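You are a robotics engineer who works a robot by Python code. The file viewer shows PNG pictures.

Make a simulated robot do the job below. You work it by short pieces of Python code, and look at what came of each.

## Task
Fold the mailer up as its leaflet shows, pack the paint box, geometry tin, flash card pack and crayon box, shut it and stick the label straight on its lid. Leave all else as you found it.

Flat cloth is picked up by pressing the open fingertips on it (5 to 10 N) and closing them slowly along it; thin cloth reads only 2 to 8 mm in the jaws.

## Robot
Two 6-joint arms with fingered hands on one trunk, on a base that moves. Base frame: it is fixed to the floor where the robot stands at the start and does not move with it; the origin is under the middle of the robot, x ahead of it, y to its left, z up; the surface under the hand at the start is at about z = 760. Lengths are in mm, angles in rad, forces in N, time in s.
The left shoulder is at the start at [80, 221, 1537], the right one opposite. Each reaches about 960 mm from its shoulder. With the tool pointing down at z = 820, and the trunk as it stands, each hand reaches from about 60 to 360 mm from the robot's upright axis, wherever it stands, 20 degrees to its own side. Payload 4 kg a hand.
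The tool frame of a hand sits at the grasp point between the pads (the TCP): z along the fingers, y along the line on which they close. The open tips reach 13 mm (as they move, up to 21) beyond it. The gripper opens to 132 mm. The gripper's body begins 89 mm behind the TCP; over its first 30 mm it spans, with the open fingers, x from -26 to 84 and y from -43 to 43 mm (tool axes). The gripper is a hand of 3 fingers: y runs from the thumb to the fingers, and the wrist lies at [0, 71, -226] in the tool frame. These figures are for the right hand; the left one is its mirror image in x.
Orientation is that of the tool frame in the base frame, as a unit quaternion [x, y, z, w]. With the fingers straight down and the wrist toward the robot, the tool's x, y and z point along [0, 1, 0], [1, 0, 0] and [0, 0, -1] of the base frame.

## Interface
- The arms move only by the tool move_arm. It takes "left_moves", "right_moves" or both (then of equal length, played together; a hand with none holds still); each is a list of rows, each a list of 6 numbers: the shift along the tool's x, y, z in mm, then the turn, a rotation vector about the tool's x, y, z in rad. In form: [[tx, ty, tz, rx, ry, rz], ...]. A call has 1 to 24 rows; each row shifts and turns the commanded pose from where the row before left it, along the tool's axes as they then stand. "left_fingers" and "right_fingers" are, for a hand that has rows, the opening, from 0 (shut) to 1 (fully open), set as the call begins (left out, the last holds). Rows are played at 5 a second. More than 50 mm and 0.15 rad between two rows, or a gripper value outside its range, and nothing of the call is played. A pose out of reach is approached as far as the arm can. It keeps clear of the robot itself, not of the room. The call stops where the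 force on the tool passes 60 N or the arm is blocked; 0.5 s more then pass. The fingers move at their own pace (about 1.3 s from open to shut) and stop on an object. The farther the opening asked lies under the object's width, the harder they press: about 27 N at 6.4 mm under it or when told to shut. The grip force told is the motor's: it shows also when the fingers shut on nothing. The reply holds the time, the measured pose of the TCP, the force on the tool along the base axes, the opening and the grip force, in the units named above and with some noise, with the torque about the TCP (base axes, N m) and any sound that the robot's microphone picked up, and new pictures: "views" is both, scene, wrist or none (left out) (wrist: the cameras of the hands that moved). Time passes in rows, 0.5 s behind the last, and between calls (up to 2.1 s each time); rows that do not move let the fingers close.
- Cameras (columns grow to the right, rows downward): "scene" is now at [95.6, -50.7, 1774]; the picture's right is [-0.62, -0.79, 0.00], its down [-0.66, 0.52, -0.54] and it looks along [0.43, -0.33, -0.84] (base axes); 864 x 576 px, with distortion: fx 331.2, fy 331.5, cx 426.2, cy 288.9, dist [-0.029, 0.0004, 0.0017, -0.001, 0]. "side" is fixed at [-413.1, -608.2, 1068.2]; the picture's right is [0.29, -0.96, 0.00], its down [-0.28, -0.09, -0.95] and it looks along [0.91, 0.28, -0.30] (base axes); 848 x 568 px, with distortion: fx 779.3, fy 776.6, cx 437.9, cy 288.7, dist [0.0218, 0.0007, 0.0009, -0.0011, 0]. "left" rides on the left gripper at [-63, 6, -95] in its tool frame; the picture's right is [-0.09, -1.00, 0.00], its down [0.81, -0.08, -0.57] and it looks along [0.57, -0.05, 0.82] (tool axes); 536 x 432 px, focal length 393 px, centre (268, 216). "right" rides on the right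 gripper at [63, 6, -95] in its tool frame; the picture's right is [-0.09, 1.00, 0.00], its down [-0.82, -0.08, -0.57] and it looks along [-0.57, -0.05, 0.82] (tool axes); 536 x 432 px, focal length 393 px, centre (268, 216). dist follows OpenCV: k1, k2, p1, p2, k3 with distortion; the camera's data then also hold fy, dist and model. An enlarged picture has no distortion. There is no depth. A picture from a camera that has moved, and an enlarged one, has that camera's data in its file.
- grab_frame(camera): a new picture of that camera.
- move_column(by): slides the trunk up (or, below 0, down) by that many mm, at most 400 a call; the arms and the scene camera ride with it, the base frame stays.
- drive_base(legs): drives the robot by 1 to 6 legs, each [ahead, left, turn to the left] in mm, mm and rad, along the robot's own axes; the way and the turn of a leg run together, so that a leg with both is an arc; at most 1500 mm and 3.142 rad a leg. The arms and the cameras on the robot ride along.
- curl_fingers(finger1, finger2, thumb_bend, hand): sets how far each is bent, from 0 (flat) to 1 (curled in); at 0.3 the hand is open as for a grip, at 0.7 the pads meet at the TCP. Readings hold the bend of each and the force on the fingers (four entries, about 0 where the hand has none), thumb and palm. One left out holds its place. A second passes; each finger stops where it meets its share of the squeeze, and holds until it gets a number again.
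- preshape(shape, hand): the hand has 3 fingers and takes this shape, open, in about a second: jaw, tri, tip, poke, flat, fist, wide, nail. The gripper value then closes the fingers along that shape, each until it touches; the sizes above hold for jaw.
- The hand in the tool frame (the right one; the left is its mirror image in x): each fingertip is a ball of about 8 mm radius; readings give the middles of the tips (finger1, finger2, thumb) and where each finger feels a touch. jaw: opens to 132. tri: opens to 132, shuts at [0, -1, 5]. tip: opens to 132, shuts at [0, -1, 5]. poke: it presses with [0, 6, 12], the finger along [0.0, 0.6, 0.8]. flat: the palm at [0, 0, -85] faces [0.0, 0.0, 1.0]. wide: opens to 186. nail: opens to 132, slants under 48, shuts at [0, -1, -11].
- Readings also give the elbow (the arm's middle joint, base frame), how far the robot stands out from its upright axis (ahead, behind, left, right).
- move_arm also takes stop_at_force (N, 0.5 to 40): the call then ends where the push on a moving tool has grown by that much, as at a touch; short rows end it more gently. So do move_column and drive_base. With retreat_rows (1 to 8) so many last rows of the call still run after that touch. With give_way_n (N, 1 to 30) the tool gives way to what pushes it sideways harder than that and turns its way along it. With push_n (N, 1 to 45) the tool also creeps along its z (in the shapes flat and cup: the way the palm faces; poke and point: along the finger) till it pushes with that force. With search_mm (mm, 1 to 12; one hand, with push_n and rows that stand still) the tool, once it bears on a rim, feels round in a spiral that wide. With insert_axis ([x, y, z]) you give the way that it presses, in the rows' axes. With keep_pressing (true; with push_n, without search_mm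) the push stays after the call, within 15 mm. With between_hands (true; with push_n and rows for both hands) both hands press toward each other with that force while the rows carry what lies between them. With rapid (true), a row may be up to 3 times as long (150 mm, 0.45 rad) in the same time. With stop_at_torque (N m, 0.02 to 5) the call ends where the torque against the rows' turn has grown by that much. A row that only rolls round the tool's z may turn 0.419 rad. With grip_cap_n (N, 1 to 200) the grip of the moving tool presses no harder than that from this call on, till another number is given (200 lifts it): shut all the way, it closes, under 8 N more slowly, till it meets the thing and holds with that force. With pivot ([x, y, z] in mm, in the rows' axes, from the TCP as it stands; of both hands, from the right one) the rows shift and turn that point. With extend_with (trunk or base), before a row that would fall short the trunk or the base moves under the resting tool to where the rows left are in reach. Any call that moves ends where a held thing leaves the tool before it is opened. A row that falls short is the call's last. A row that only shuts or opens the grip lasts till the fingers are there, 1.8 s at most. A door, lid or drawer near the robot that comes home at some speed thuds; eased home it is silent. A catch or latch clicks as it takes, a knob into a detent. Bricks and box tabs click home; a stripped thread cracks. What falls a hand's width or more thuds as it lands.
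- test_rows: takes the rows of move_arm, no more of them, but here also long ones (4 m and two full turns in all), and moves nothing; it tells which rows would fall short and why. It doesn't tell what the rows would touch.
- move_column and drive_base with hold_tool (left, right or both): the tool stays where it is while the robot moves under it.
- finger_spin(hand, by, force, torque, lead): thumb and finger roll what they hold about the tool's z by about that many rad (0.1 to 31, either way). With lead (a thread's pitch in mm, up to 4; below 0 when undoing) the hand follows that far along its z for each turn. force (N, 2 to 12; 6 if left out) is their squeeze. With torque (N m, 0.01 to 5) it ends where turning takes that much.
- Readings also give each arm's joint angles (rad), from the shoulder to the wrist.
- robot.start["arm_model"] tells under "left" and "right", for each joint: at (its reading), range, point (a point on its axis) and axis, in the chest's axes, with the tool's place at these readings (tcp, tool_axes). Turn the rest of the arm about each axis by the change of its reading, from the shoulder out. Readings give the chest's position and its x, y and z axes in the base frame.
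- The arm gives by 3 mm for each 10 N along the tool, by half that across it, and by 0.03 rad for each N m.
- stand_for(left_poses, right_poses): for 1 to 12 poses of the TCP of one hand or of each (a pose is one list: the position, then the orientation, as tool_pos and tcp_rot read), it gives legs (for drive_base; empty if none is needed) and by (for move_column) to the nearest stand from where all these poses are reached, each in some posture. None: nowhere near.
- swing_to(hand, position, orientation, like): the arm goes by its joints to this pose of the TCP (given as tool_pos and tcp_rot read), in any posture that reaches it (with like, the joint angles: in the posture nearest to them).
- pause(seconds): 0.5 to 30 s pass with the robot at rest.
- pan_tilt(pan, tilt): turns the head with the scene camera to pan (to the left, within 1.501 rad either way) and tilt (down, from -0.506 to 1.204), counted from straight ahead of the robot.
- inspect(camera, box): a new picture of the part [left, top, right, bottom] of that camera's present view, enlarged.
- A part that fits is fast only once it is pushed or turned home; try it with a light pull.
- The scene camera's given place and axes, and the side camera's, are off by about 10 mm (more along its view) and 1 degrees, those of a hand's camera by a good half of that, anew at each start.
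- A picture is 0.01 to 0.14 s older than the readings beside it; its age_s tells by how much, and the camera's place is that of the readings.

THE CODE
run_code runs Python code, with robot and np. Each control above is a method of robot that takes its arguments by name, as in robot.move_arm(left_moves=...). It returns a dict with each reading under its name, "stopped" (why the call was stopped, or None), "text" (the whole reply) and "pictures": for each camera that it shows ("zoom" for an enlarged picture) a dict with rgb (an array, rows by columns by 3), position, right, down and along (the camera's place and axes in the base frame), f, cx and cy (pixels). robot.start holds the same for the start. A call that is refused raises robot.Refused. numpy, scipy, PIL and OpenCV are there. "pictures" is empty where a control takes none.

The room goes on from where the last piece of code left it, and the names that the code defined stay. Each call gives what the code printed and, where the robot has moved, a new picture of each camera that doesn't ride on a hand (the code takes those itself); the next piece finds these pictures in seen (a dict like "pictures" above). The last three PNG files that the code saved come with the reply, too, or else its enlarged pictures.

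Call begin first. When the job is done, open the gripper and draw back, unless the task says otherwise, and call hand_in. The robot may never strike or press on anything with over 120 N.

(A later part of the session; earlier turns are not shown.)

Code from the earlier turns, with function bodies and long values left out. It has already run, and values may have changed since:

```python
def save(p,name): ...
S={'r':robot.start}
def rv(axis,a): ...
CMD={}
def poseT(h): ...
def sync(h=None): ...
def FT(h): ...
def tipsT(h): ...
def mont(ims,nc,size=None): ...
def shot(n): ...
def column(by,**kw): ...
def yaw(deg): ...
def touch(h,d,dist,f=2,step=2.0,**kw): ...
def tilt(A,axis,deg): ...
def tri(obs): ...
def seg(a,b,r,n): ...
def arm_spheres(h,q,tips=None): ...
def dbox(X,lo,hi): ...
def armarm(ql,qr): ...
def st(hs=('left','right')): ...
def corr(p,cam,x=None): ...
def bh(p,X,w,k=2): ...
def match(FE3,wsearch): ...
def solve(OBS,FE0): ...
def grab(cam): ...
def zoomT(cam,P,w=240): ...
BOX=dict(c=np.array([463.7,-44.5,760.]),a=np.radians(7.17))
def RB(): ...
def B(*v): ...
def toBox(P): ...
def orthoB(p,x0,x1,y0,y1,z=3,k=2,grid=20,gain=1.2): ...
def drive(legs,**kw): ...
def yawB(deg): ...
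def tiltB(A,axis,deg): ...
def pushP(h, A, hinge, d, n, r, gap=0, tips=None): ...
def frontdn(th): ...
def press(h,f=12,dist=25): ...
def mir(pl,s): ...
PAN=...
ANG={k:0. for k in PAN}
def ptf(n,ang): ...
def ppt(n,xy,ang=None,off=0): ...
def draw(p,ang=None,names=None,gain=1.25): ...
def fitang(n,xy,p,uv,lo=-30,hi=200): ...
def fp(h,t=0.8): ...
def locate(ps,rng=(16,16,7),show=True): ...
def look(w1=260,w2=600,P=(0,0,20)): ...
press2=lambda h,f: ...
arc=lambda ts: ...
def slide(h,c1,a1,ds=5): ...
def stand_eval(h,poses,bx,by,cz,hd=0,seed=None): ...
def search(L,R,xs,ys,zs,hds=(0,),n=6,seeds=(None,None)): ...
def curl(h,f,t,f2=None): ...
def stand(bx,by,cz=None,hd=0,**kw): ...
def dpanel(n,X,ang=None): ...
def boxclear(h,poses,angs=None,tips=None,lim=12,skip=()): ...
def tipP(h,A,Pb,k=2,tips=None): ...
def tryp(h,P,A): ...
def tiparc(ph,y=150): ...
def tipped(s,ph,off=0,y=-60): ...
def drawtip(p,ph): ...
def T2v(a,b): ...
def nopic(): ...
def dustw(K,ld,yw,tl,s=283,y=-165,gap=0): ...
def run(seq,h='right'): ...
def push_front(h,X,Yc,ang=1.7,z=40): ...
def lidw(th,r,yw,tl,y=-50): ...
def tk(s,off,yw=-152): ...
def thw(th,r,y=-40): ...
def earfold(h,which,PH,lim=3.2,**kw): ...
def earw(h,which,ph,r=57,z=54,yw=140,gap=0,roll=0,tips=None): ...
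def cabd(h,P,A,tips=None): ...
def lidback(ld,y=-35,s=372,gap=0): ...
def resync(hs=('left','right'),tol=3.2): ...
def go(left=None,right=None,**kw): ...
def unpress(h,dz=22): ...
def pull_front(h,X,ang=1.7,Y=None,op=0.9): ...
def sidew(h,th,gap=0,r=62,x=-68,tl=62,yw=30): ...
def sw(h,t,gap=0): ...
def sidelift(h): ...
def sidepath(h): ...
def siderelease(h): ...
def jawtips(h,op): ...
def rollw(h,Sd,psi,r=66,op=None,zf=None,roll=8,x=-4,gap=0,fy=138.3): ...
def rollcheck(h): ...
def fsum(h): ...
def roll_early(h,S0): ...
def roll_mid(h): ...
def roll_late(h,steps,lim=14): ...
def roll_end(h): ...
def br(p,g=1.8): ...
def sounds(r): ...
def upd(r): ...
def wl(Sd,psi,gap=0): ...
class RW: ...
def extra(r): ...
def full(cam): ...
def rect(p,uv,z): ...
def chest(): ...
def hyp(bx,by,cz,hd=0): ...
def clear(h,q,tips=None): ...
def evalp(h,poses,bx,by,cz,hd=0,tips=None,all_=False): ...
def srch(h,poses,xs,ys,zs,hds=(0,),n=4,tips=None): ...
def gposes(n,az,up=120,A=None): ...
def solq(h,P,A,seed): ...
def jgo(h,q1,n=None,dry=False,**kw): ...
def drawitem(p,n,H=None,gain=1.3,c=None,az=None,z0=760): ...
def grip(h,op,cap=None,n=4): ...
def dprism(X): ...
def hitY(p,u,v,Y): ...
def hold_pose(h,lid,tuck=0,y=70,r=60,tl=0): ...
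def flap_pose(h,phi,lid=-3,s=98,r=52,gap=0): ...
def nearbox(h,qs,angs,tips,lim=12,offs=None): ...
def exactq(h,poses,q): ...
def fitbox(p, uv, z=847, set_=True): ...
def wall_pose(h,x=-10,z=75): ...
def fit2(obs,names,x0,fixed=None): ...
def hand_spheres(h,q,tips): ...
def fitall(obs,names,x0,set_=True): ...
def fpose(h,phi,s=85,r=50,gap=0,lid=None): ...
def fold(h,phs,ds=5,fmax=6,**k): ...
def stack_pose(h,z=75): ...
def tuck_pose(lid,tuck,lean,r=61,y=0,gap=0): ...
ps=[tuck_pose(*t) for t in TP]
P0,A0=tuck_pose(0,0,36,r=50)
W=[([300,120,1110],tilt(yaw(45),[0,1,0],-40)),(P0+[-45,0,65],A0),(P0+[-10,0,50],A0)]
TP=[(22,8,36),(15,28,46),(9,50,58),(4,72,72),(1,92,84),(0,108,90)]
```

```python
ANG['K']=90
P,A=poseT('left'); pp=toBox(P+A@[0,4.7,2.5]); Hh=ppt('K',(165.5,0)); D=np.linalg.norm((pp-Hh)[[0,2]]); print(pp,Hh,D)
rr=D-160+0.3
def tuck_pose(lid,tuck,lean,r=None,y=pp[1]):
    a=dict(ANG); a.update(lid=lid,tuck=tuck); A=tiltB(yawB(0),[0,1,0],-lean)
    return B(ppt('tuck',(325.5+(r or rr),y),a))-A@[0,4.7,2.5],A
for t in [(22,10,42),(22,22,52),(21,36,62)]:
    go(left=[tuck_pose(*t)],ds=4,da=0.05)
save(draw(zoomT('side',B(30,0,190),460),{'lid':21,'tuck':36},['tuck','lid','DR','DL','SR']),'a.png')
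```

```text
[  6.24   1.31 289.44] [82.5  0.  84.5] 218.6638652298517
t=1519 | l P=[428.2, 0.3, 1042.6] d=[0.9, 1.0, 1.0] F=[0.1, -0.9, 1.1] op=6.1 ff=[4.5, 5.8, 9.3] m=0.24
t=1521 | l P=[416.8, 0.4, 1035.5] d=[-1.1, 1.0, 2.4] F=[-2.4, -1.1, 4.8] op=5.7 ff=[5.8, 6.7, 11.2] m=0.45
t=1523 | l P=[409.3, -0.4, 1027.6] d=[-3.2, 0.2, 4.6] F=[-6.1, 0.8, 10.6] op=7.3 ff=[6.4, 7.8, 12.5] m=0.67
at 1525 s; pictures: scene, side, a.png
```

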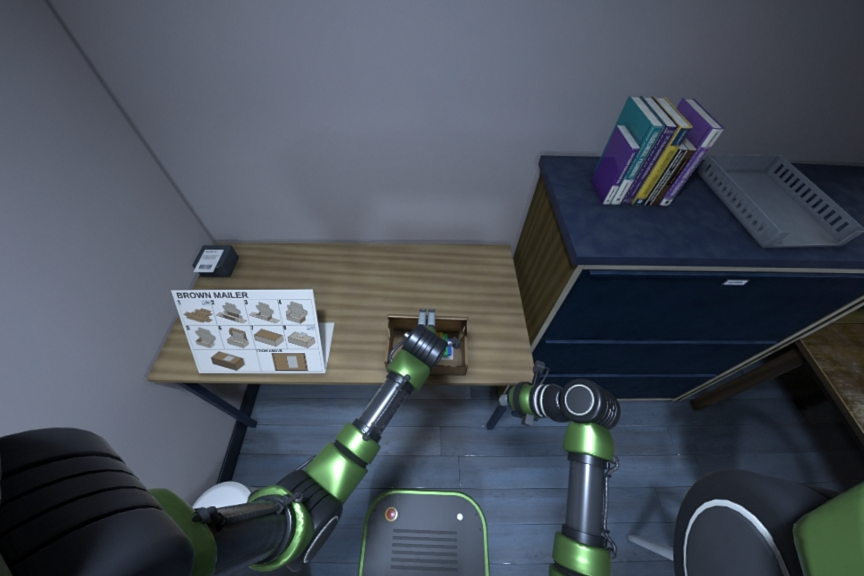

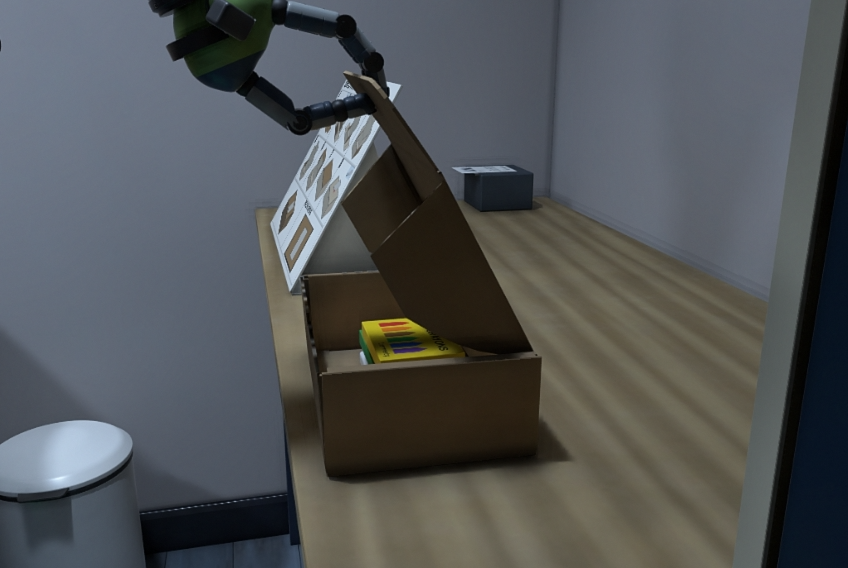

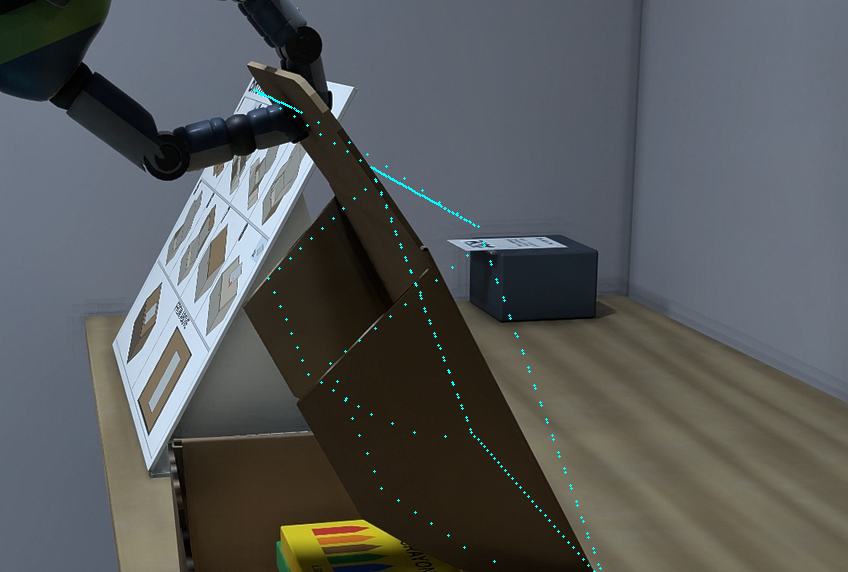

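```python
sz=zoomT('side',B(20,-60,230),230); save(br(sz,1.6),'a.png'); upd(robot.pause(seconds=0.6)); st(['left']); print(S['r']['left_torque'],S['r']['left_fingertips'],toBox(tipsT('left')))
```

```text
t=1529 | l P=[409.1, -0.4, 1027.5] d=[-3.3, 0.1, 4.5] F=[-5.7, 0.9, 9.4] op=6.7 ff=[7.5, 8.3, 14.0] m=0.67
[0.01, -0.01, -0.01] [[-12.0, 12.6, 3.8], [12.0, 12.5, 3.9], [0.1, -2.3, 1.1]] [[-22.75 -10.57 276.86]
 [-22.66  13.43 276.67]
 [-32.12   1.53 264.95]]
at 1529 s; pictures: scene, side, a.png
```

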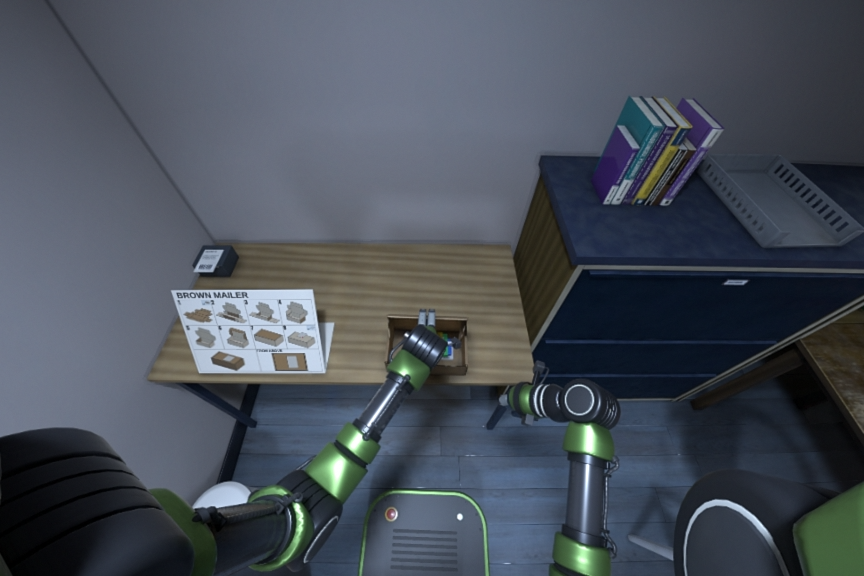

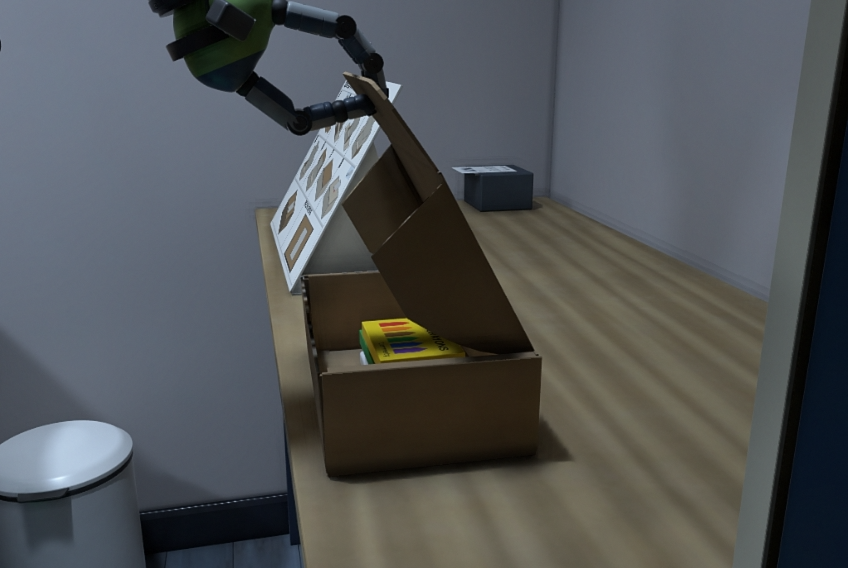

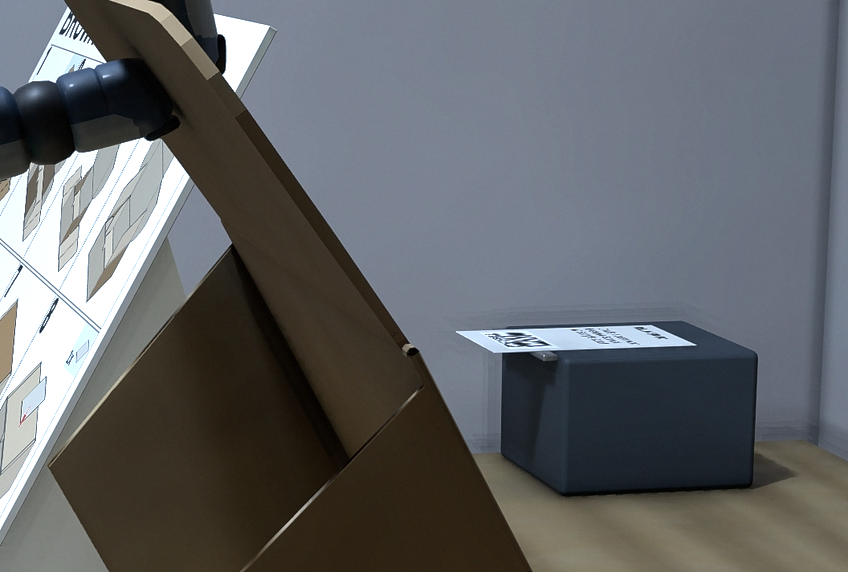

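```python
for t in [(20,42,64),(18,50,66)]:
    go(left=[tuck_pose(*t)],ds=2.5,da=0.04)
    if np.linalg.norm(FT('left'))>17: break
save(draw(zoomT('side',B(30,0,190),460),{'lid':t[0],'tuck':t[1]},['tuck','lid','SR']),'a.png')
```

```text
t=1533 | l P=[412.3, -0.3, 1022.9] d=[-0.2, 0.3, 3.5] F=[-4.1, -0.4, 9.4] op=6.7 ff=[7.2, 8.2, 13.7] m=0.73
t=1534 | l P=[412.8, -0.2, 1019.9] d=[-2.5, 0.4, 4.4] F=[-4.6, -0.7, 9.7] op=6.7 ff=[7.4, 8.2, 13.5] m=0.79
at 1536 s; pictures: scene, side, a.png
```

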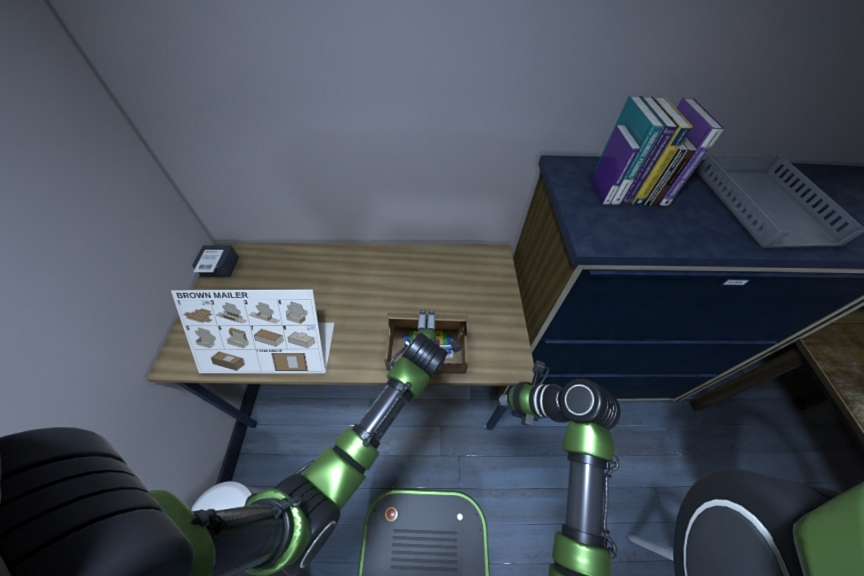

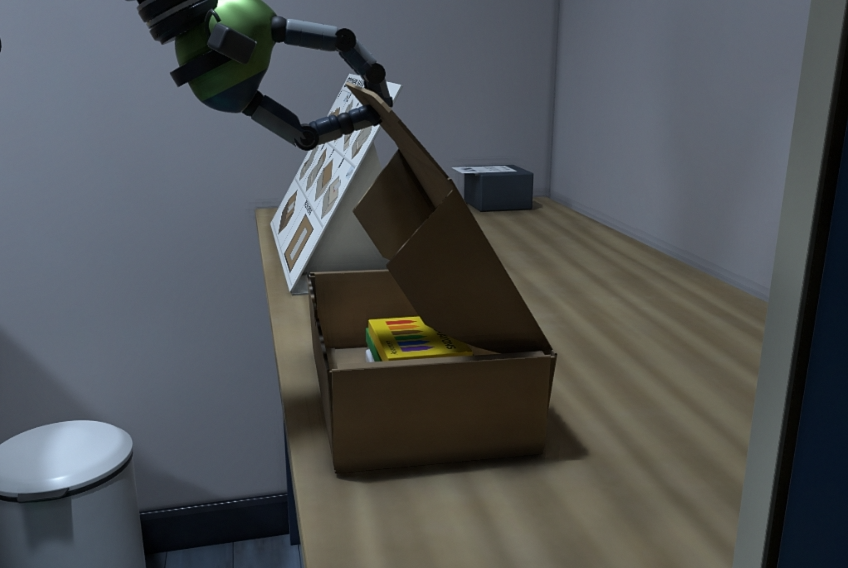

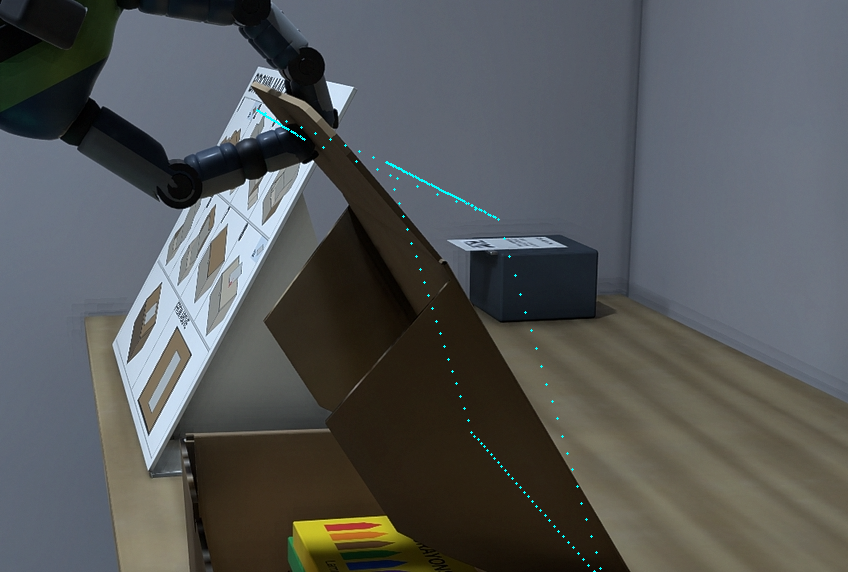

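```python
sz=zoomT('side',B(30,0,120),460); save(br(sz,1.5),'a.png')
pd=grab('side')
fitall([(pd,None,(-81,-130,87),(331,372)),(pd,None,(-82,-130,1),(337,474)),(pd,None,(81,-130,1),(545,453)),(pd,None,(-81,125,87),(313,273)),(pd,'lid',(165.5,-118),(555,353)),(pd,'lid',(325.5,-118),(452,180))],['K','lid'],[87,33],set_=False)
```

```text
box [447.8   0.5  -0.3] {'K': 83.9, 'lid': 37.8} res [ 2. -2. -1.  2. -2.  2.  0.  1.  0. -2. -0. -0.]
at 1540 s; pictures: a.png
```

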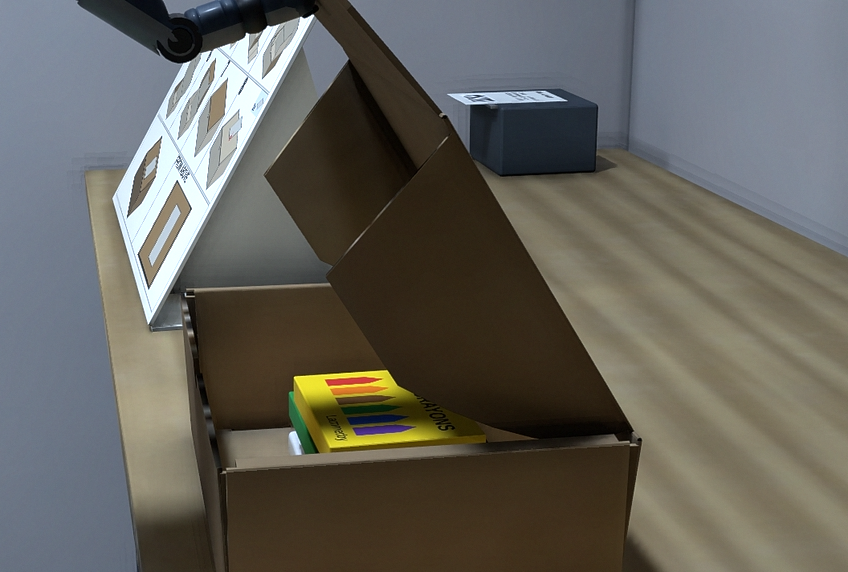

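```python
BOX['c']=np.array([447.5,-1,760.]); ANG['K']=86
Hh=ppt('K',(165.5,0)); PO=np.array([0,4.7,2.5])
def polar(P,A):
    d=toBox(P+A@PO)-Hh; return np.degrees(np.arctan2(-d[0],d[2])),np.hypot(d[0],d[2]),d[1]
def ppose(th,D,lean,y=0.5):
    A=tiltB(yawB(0),[0,1,0],-lean); t=np.radians(th); return B(Hh+[-D*np.sin(t),y,D*np.cos(t)])-A@PO,A
print(polar(*poseT('left')),polar(*CMD['left']))
grip('left',0.0,27,2)
D0=polar(*CMD['left'])[1]
for th,D,ln in [(28,D0+2,64),(22,D0+2,62),(17,D0+2,60)]:
    go(left=[ppose(th,D,ln)],ds=5,da=0.04); print(np.round(polar(*poseT('left')),1))
    if np.linalg.norm(FT('left'))>20: break
save(br(zoomT('side',B(30,0,190),460),1.4),'a.png')
```

```text
(np.float64(33.59082436810415), np.float64(214.77122484624368), np.float64(0.610181251851776)) (np.float64(33.68443479888738), np.float64(209.660459075404), np.float64(0.20183019835807633))
t=1542 | l P=[412.3, 0.7, 1018.7] d=[-3.1, 1.3, 3.2] F=[-4.7, 0.1, 7.3] op=6.6 ff=[13.2, 14.0, 26.1] m=0.79
  grip 27.2 [13.2, 14.0, 0.0, 0.0, 26.1, 0.0] tips [[-12.5, 11.3, 4.8], [12.0, 12.5, 3.9], [-0.3, -1.0, 1.7]]
t=1544 | l P=[430.3, -0.5, 1029.9] d=[-1.8, -0.1, 1.8] F=[-3.4, -0.7, 6.0] op=5.7 ff=[14.0, 14.8, 28.2] m=0.72
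[ 28.2 214.1   0.3]
t=1546 | l P=[449.8, 1.0, 1039.1] d=[-2.3, 1.5, 1.5] F=[-2.8, -0.1, 5.4] op=5.6 ff=[14.9, 15.4, 30.2] m=0.66
[ 22.4 213.9   2. ]
t=1548 | l P=[468.7, 0.4, 1045.4] d=[-0.7, 1.0, 1.5] F=[-2.7, -1.6, 4.9] op=5.7 ff=[15.0, 15.6, 31.0] m=0.61
[ 17.1 213.3   1.5]
at 1550 s; pictures: scene, side, a.png
```

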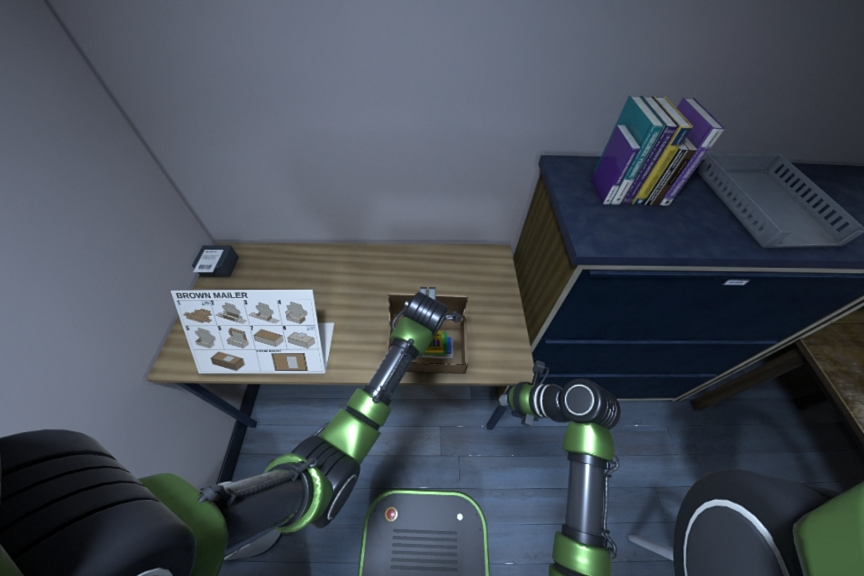

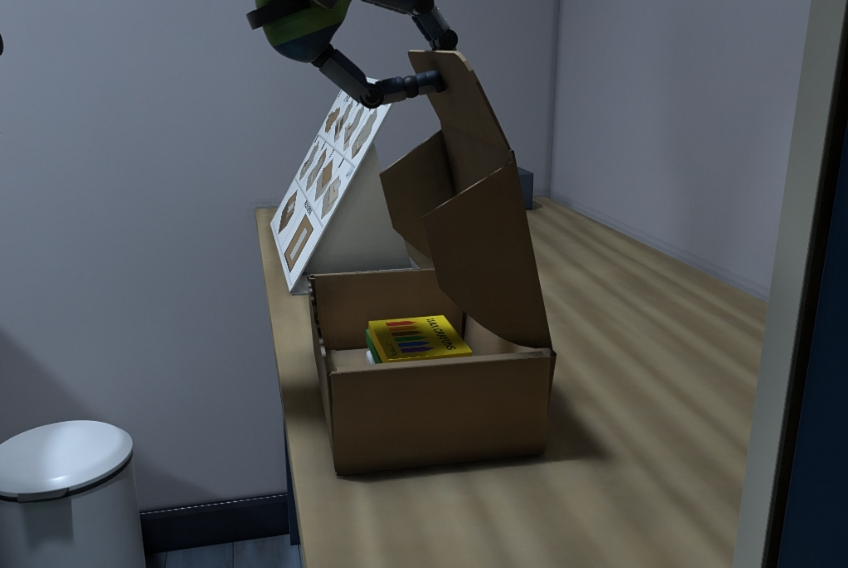

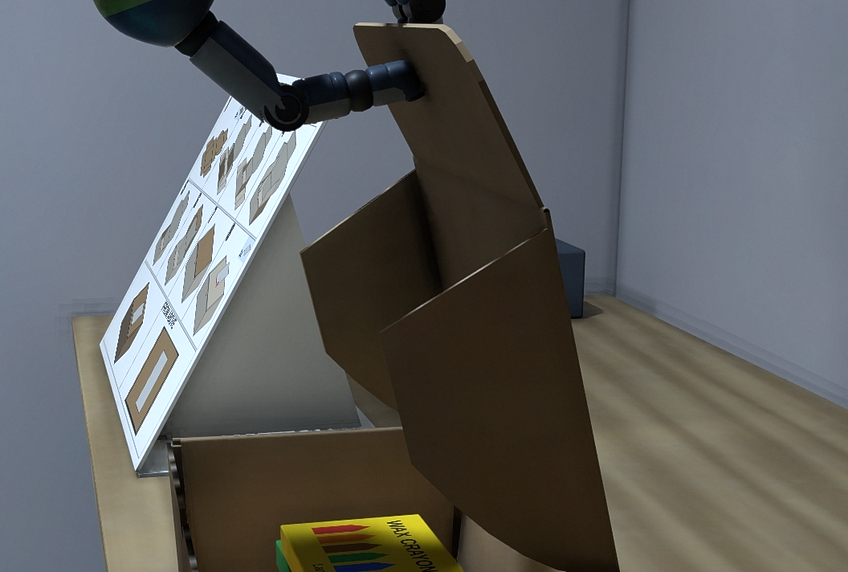

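```python
ANG['K']=85; 
for th,D,ln in [(15,206,70),(15,200,80),(15,192,87),(15,183,91),(16,173,94)]:
    go(left=[ppose(th,D,ln)],ds=3,da=0.04); print(np.round(polar(*poseT('left')),1))
    if np.linalg.norm(FT('left'))>16: break
sz=zoomT('side',B(30,0,190),460); save(br(sz,1.4),'a.png')
```

```text
t=1554 | l P=[476.2, -0.1, 1040.5] d=[-2.3, 0.6, 0.8] F=[-2.4, 0.6, 4.6] op=6.6 ff=[14.9, 16.6, 31.1] m=0.84
[ 15.6 207.3   1.1]
t=1556 | l P=[479.3, -0.5, 1034.7] d=[-1.4, 0.2, 1.4] F=[-2.4, -0.7, 4.1] op=6.5 ff=[14.6, 15.9, 29.6] m=1.09
[ 15.3 201.7   0.8]
t=1558 | l P=[482.1, 0.1, 1026.6] d=[-1.2, 0.8, 1.4] F=[-3.0, 1.0, 4.5] op=6.3 ff=[13.9, 14.5, 25.5] m=1.25
[ 15.2 193.7   1.3]
t=1560 | l P=[483.3, 0.5, 1017.1] d=[-2.7, 1.2, 0.8] F=[-2.1, 0.9, 4.8] op=6.2 ff=[12.9, 14.0, 23.9] m=1.17
[ 15.8 184.5   1.7]
t=1562 | l P=[485.5, 0.2, 1006.5] d=[-0.4, 0.9, 0.8] F=[-1.7, 0.9, 3.1] op=5.7 ff=[12.2, 13.7, 22.5] m=1.07
[ 16.1 173.9   1.4]
at 1564 s; pictures: scene, side, a.png
```

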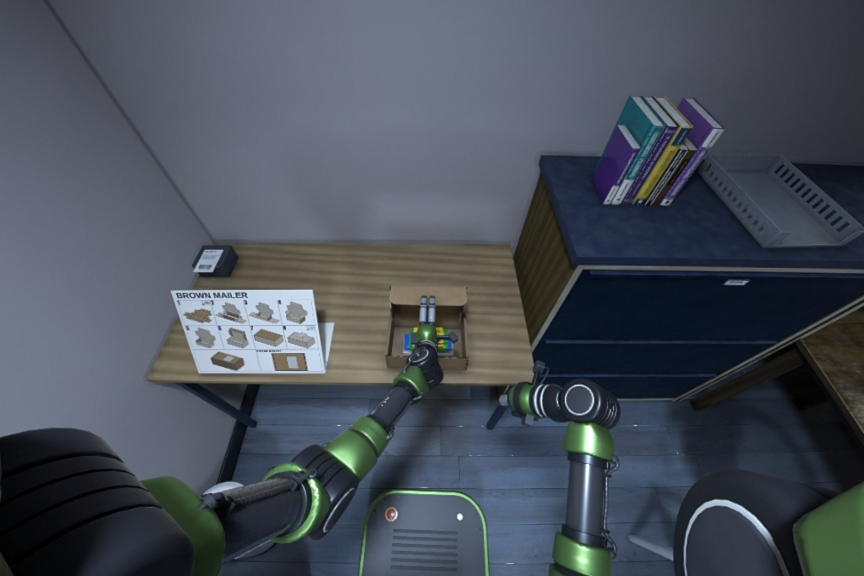

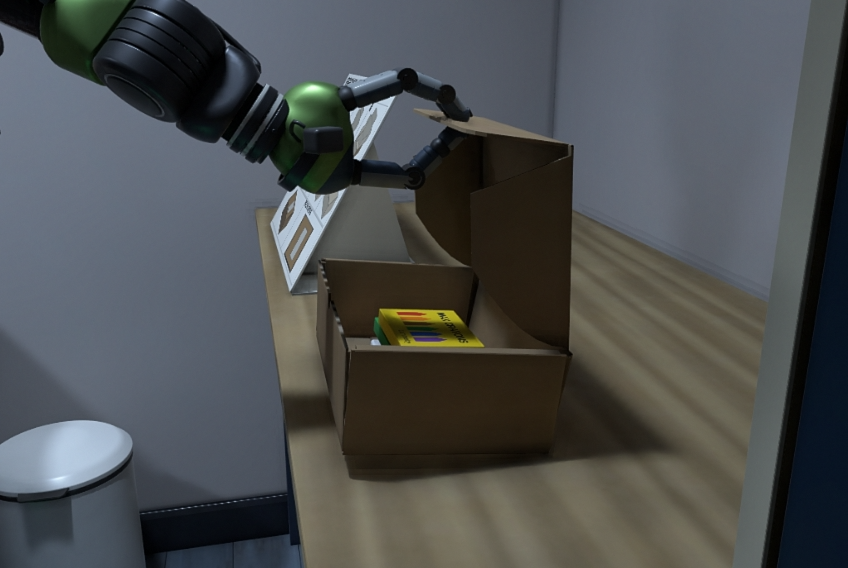

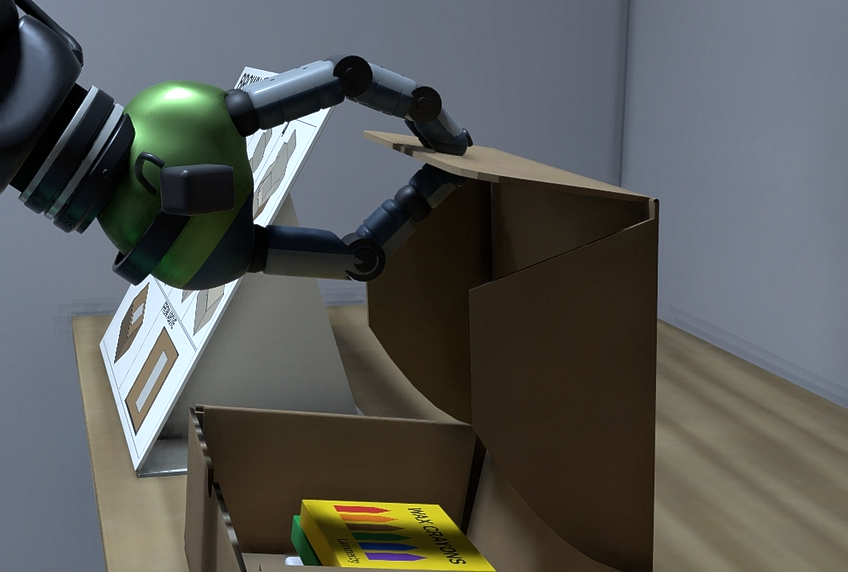

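```python
for th,D,ln in [(20,174,94),(24,174,95),(28,174,96)]:
    go(left=[ppose(th,D,ln)],ds=2.5,da=0.04); print(np.round(polar(*poseT('left')),1))
sz=zoomT('side',B(20,0,130),560); save(br(sz,1.4),'a.png')
```

```text
t=1568 | l P=[473.7, 1.9, 1005.1] d=[-0.4, 2.6, 2.2] F=[-1.6, -1.6, 2.5] op=6.2 ff=[11.5, 13.3, 22.4] m=1.09
[ 19.9 176.2   3.1]
t=1570 | l P=[462.3, -0.8, 998.9] d=[-0.6, -0.2, 0.5] F=[-0.2, -0.8, 2.8] op=6.1 ff=[10.8, 13.2, 21.9] m=1.09
[ 24.1 174.8   0.3]
t=1572 | l P=[451.8, 0.5, 992.6] d=[-0.3, 1.0, -0.4] F=[-1.1, -3.3, 3.6] op=6.1 ff=[10.7, 13.9, 21.7] m=1.07
[ 28.1 173.8   1.5]
at 1573 s; pictures: scene, side, a.png
```

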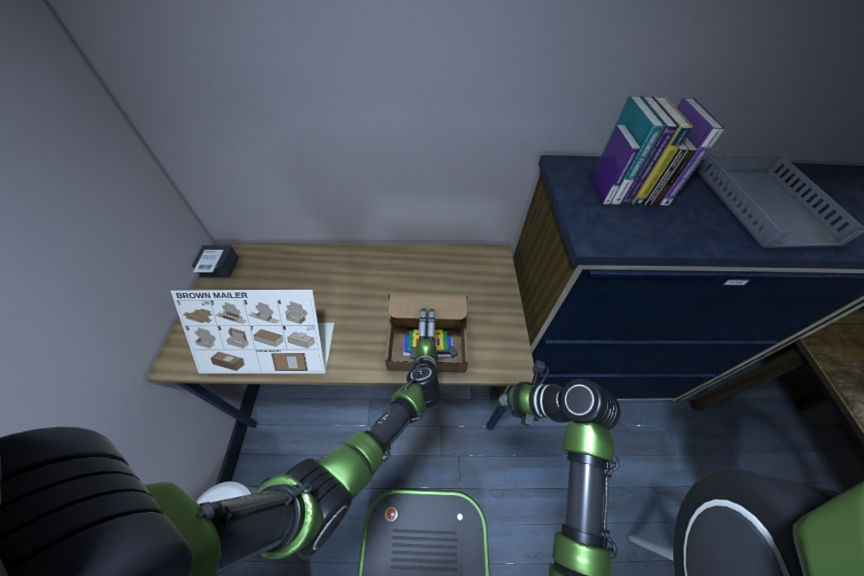

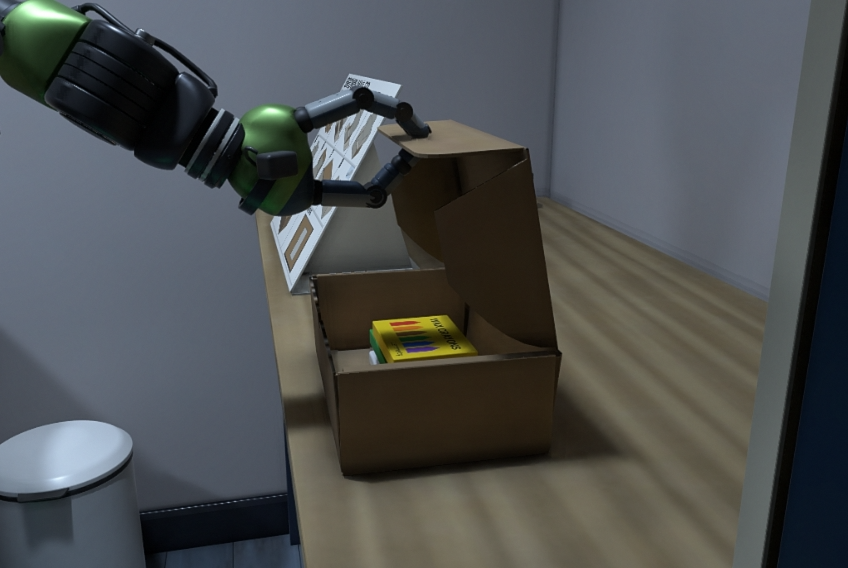

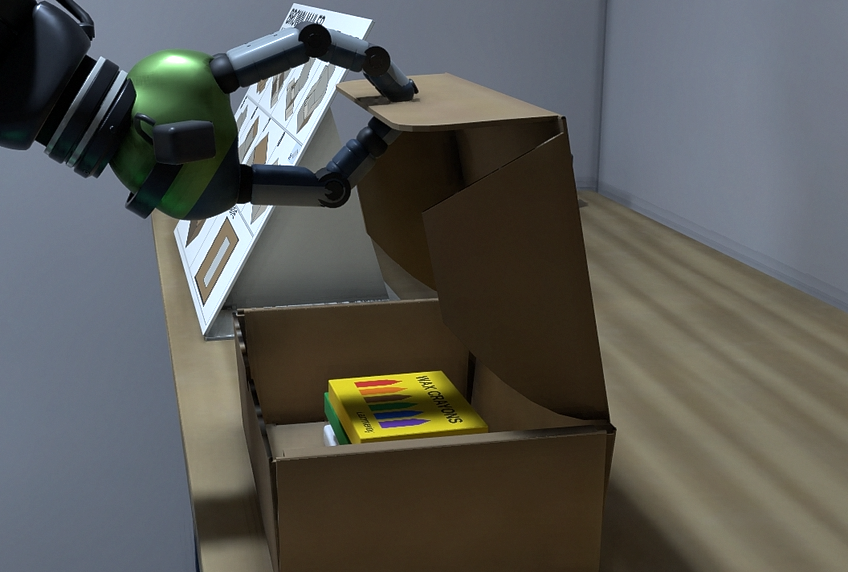

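```python
pd=grab('side')
fitall([(pd,None,(-81,-130,87),(337,374)),(pd,None,(-82,-130,1),(343,475)),(pd,None,(81,-130,1),(550,454)),(pd,None,(-81,125,87),(315,275)),(sz,'lid',(165.5,-118),(613,428)),(sz,'lid',(325.5,-118),(565,119)),(sz,'tuck',(383,-113),(432,130)),(sz,'lid',(325.5,118),(447,74))],['K','lid','tuck'],[85,15,80])
Hh=ppt('K',(165.5,0)); print(polar(*poseT('left')))
P,A=poseT('left'); pp=toBox(P+A@PO); rr=np.linalg.norm((pp-ppt('tuck',(325.5,0)))[[0,2]]); print(pp,rr)
```

```text
box [451.   -3.2  -0.1] {'K': 84.7, 'lid': 17.8, 'tuck': 82.0} res [ 2. -2. -2.  3. -1.  3.  1. -0. -0. -1. -5. -0.  5. -0. -0.  1.]
(np.float64(29.646198349415588), np.float64(176.49296548707713), np.float64(3.6932085943252932))
[  2.85   3.69 237.54] 52.804032957608364
at 1575 s; pictures: none, as the robot has not moved
```

```python
for t in [(17.5,91,99),(17,100,102),(17,109,105)]:
    go(left=[tuck_pose(*t,r=53,y=2.5)],ds=3,da=0.04)
sz=zoomT('side',B(20,0,130),560); save(draw(sz,{'lid':17,'tuck':109},['tuck','lid','SR']),'a.png')
```

```text
t=1579 | l P=[453.0, 0.0, 984.3] d=[-1.0, 0.8, 0.9] F=[-1.6, -0.6, 4.5] op=6.1 ff=[12.0, 14.2, 22.0] m=0.96
t=1581 | l P=[456.2, 0.4, 978.1] d=[-1.8, 1.2, 2.0] F=[-1.4, -0.9, 5.3] op=6.2 ff=[12.8, 15.1, 22.9] m=0.81
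t=1583 | l P=[460.9, 0.1, 971.5] d=[-1.0, 0.9, 2.9] F=[-2.4, -0.7, 5.7] op=6.2 ff=[13.4, 15.9, 23.7] m=0.62
at 1585 s; pictures: scene, side, a.png
```

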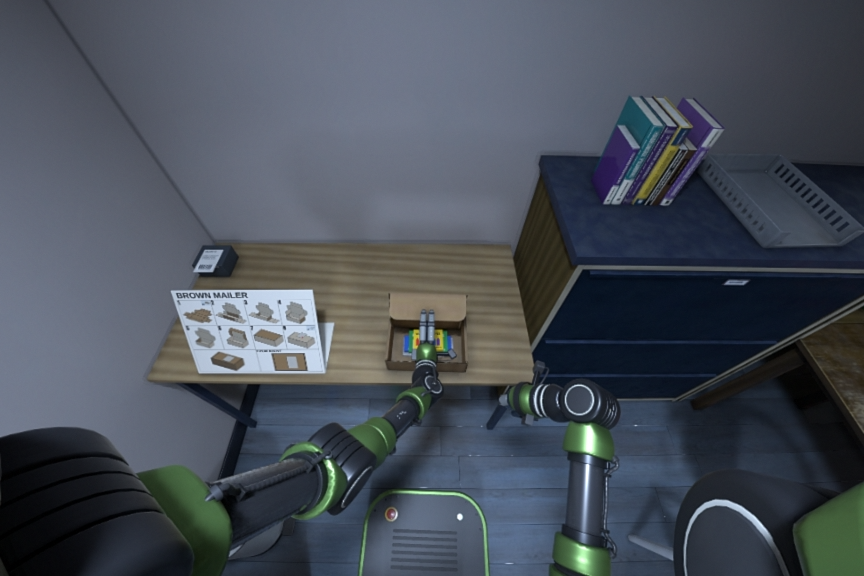

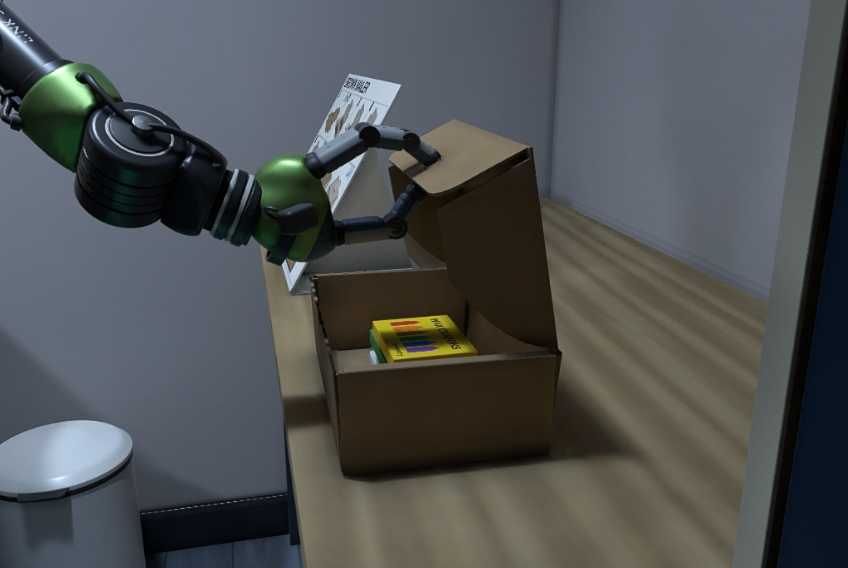

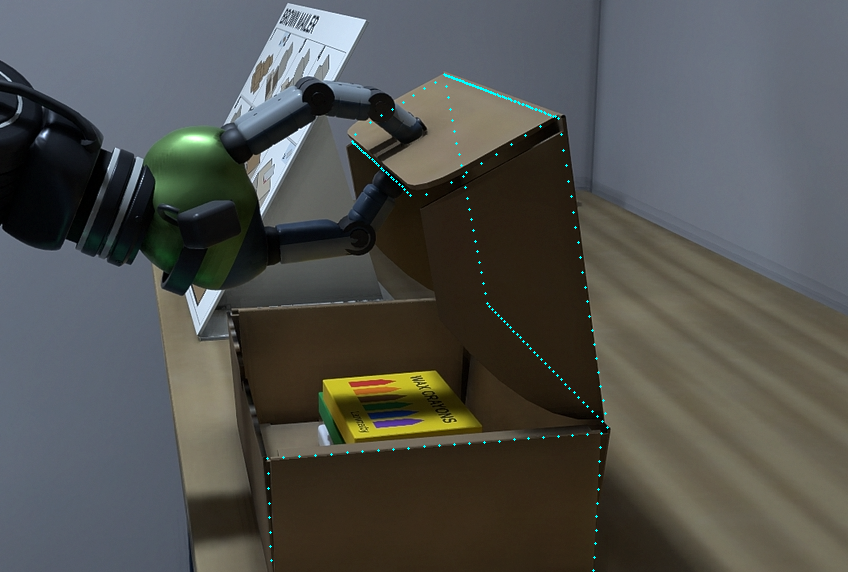

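```python
for t in [(19,95,102),(21,82,98),(22,76,95)]:
    go(left=[tuck_pose(*t,r=53,y=2.5)],ds=5,da=0.05)
grip('left',0.30,None,4)
P,A=CMD['left']; go(left=[P+A@[0,0,-70]],ds=8)
sz=zoomT('side',B(20,0,130),560); save(br(sz,1.4),'a.png')
```

```text
t=1588 | l P=[451.1, -0.8, 978.1] d=[-0.4, -0.0, 0.6] F=[-1.0, -0.9, 2.1] op=7.0 ff=[12.4, 14.5, 24.0] m=0.84
t=1590 | l P=[442.6, 1.0, 986.2] d=[-0.8, 1.7, 0.1] F=[0.2, -2.2, 0.5] op=7.1 ff=[11.4, 13.9, 24.1] m=1.02
t=1592 | l P=[439.9, 1.0, 990.9] d=[-0.2, 1.7, 0.9] F=[0.2, 0.3, -0.4] op=7.1 ff=[11.2, 13.5, 24.1] m=1.10
t=1595 | l P=[440.0, 0.5, 991.3] d=[-0.1, 1.2, 1.3] F=[0.3, -0.1, 0.2] op=40.0 ff=[0.1, 0.0, 0.0] m=1.11
  grip 0.1 [0.1, 0.0, 0.0, 0.0, 0.0, 0.0] tips [[-11.5, 27.5, 4.9], [11.7, 28.2, 5.3], [-0.1, -28.7, 4.2]]
t=1598 | l P=[370.0, -1.6, 984.5] d=[-0.3, -1.0, 0.6] F=[0.3, 0.4, -0.2] op=40.0 ff=[0.2, 0.0, 0.0] m=1.06
at 1600 s; pictures: scene, side, a.png
```

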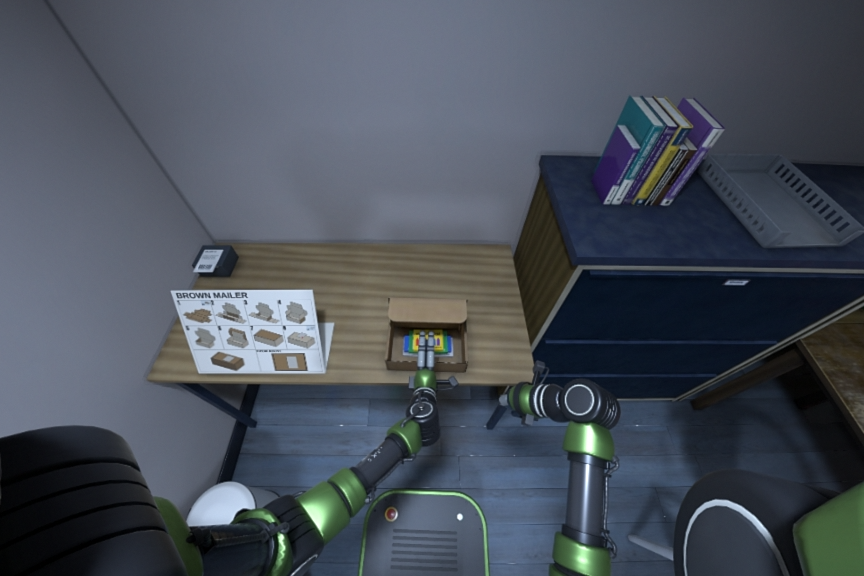

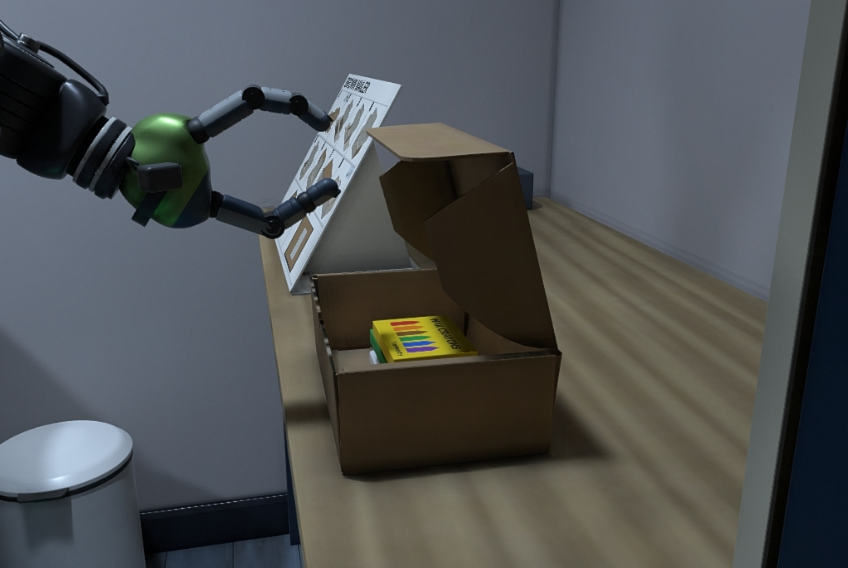

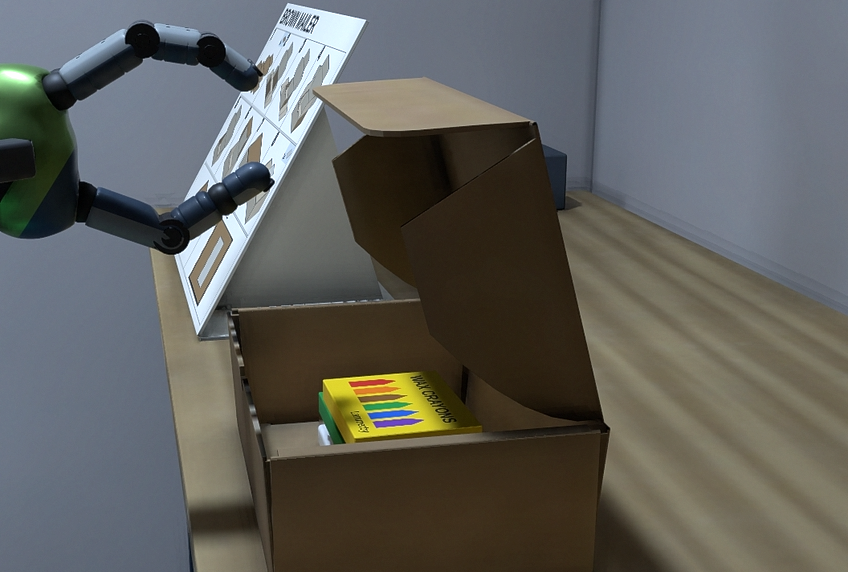

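```python
pd=grab('side')
fitall([(pd,None,(-81,-130,87),(337,374)),(pd,None,(-82,-130,1),(343,475)),(pd,None,(81,-130,1),(550,454)),(pd,None,(-81,125,87),(315,275)),(sz,'lid',(165.5,-118),(607,428)),(sz,'lid',(325.5,-118),(536,124)),(sz,'tuck',(383,-113),(400,134)),(sz,'lid',(325.5,118),(424,78))],['K','lid','tuck'],[85,20,77])
def Lang(L,K): return {'K':K,'lid':L+90-K}
def lidpt(L,K,u,v,y):
    a=dict(ANG); a.update(Lang(L,K)); return ppt('lid',(165.5+u,y),a,off=-v)
def A_pose(L,K=None,y=-50,u=132,gap=0):
    K=np.interp(L,[17,35],[85,90]) if K is None else K
    A=yawB(-98)@rv([1,0,0],np.radians(10)); H=lidpt(L,K,0,0,y); d=lidpt(L,K,1,0,y)-H; n=lidpt(L,K,0,1,y)-H
    return pushP('right',A,H,d,n,u,gap,jawtips('right',0)),A
OPB=0.347; WB=17+132.6*OPB
def B_pose(L,phi,K=90,y=25,u=147,gap=0):
    Fp=np.array([u,9.5+gap]); f=np.radians(phi); rs=np.arange(30,75,0.1)
    T=np.c_[160+rs*np.cos(f)+9.5*np.sin(f),-rs*np.sin(f)+9.5*np.cos(f)]; i=np.argmin(abs(np.linalg.norm(T-Fp,axis=1)-WB))
    F3=lidpt(L,K,*Fp,y); T3=lidpt(L,K,*T[i],y); yv=RB()@(F3-T3); yv/=np.linalg.norm(yv)
    x=RB()@np.array([0,1.,0]); A=np.stack([x,yv,np.cross(x,yv)],1)
    return B(F3)-A@[0,8+66.3*OPB,5],A
def stop_pose(gap=0,z=50):
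    A=tiltB(yawB(-90-4.6),[0,1,0],8); tips=jawtips('right',1.0)
    return B(84+8+gap+z*0.03,-5,z)-A@tips[[1,2]].mean(0),A
PA=[A_pose(L) for L in (17,30,45,57)]+[stop_pose(25,120),stop_pose()]
PB=[B_pose(57,72,gap=8),B_pose(57,77),B_pose(57,104),B_pose(66,104),B_pose(90,70)]
print([(p.round(),np.degrees(np.arcsin(-A[2,2])).round()) for p,A in PB]); print([p.round() for p,A in PA]); print(toBox(PA[-1][0]+jawtips('right',1)@PA[-1][1].T))
for b in [(x,y,z) for x in (-100,-40,20) for y in (-17,50) for z in (1420,1480,1540)]:
    ea=evalp('right',PA,*b,tips=jawtips('right',0)); eb=evalp('left',PB,*b,tips=jawtips('left',OPB))
    print(b,None if ea is None else np.round(ea[1:4],2),None if eb is None else np.round(eb[1:4],2))
```

```text
box [451.1  -3.2  -0.1] {'K': 85.1, 'lid': 21.5, 'tuck': 76.7} res [ 2. -2. -2.  3. -1.  3.  2. -0. -1. -1. -6.  1.  7. -0. -0.  1.]
[(array([389.,  22., 931.]), np.float64(66.0)), (array([385.,  22., 924.]), np.float64(65.0)), (array([391.,  22., 913.]), np.float64(42.0)), (array([382.,  22., 890.]), np.float64(33.0)), (array([364.,  22., 832.]), np.float64(37.0))]
[array([524., -48., 980.]), array([491., -48., 970.]), array([460., -48., 951.]), array([440., -48., 931.]), array([578.,  -9., 884.]), array([551.,  -9., 814.])]
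[[105.26 -81.    47.84]
 [ 81.57 -79.08  51.17]
 [105.43  69.08  48.83]]
(-100, -17, 1420) None None
(-100, -17, 1480) None None
(-100, -17, 1540) None [  0.09 130.66 118.6 ]
(-100, 50, 1420) [  0.3  145.27 179.39] None
(-100, 50, 1480) None None
(-100, 50, 1540) None [  0.13 130.67 106.98]
(-40, -17, 1420) [  0.37 145.27 135.61] None
(-40, -17, 1480) [  0.43 145.28 130.12] None
(-40, -17, 1540) None [  0.08 130.65 106.97]
(-40, 50, 1420) [  0.26 145.33 138.9 ] None
(-40, 50, 1480) [  0.37 145.27 132.39] None
(-40, 50, 1540) None [  0.11 130.66  98.47]
(20, -17, 1420) [  0.34 145.32 115.52] None
(20, -17, 1480) [  0.46 145.27 114.96] None
(20, -17, 1540) [  0.55 145.28 114.98] [  0.09 130.65 111.64]
(20, 50, 1420) [  0.24 145.32 113.32] None
(20, 50, 1480) [  0.35 145.27 111.33] None
(20, 50, 1540) [  0.44 145.27 111.21] [  0.12 130.65  87.44]
at 1602 s; pictures: none, as the robot has not moved
```

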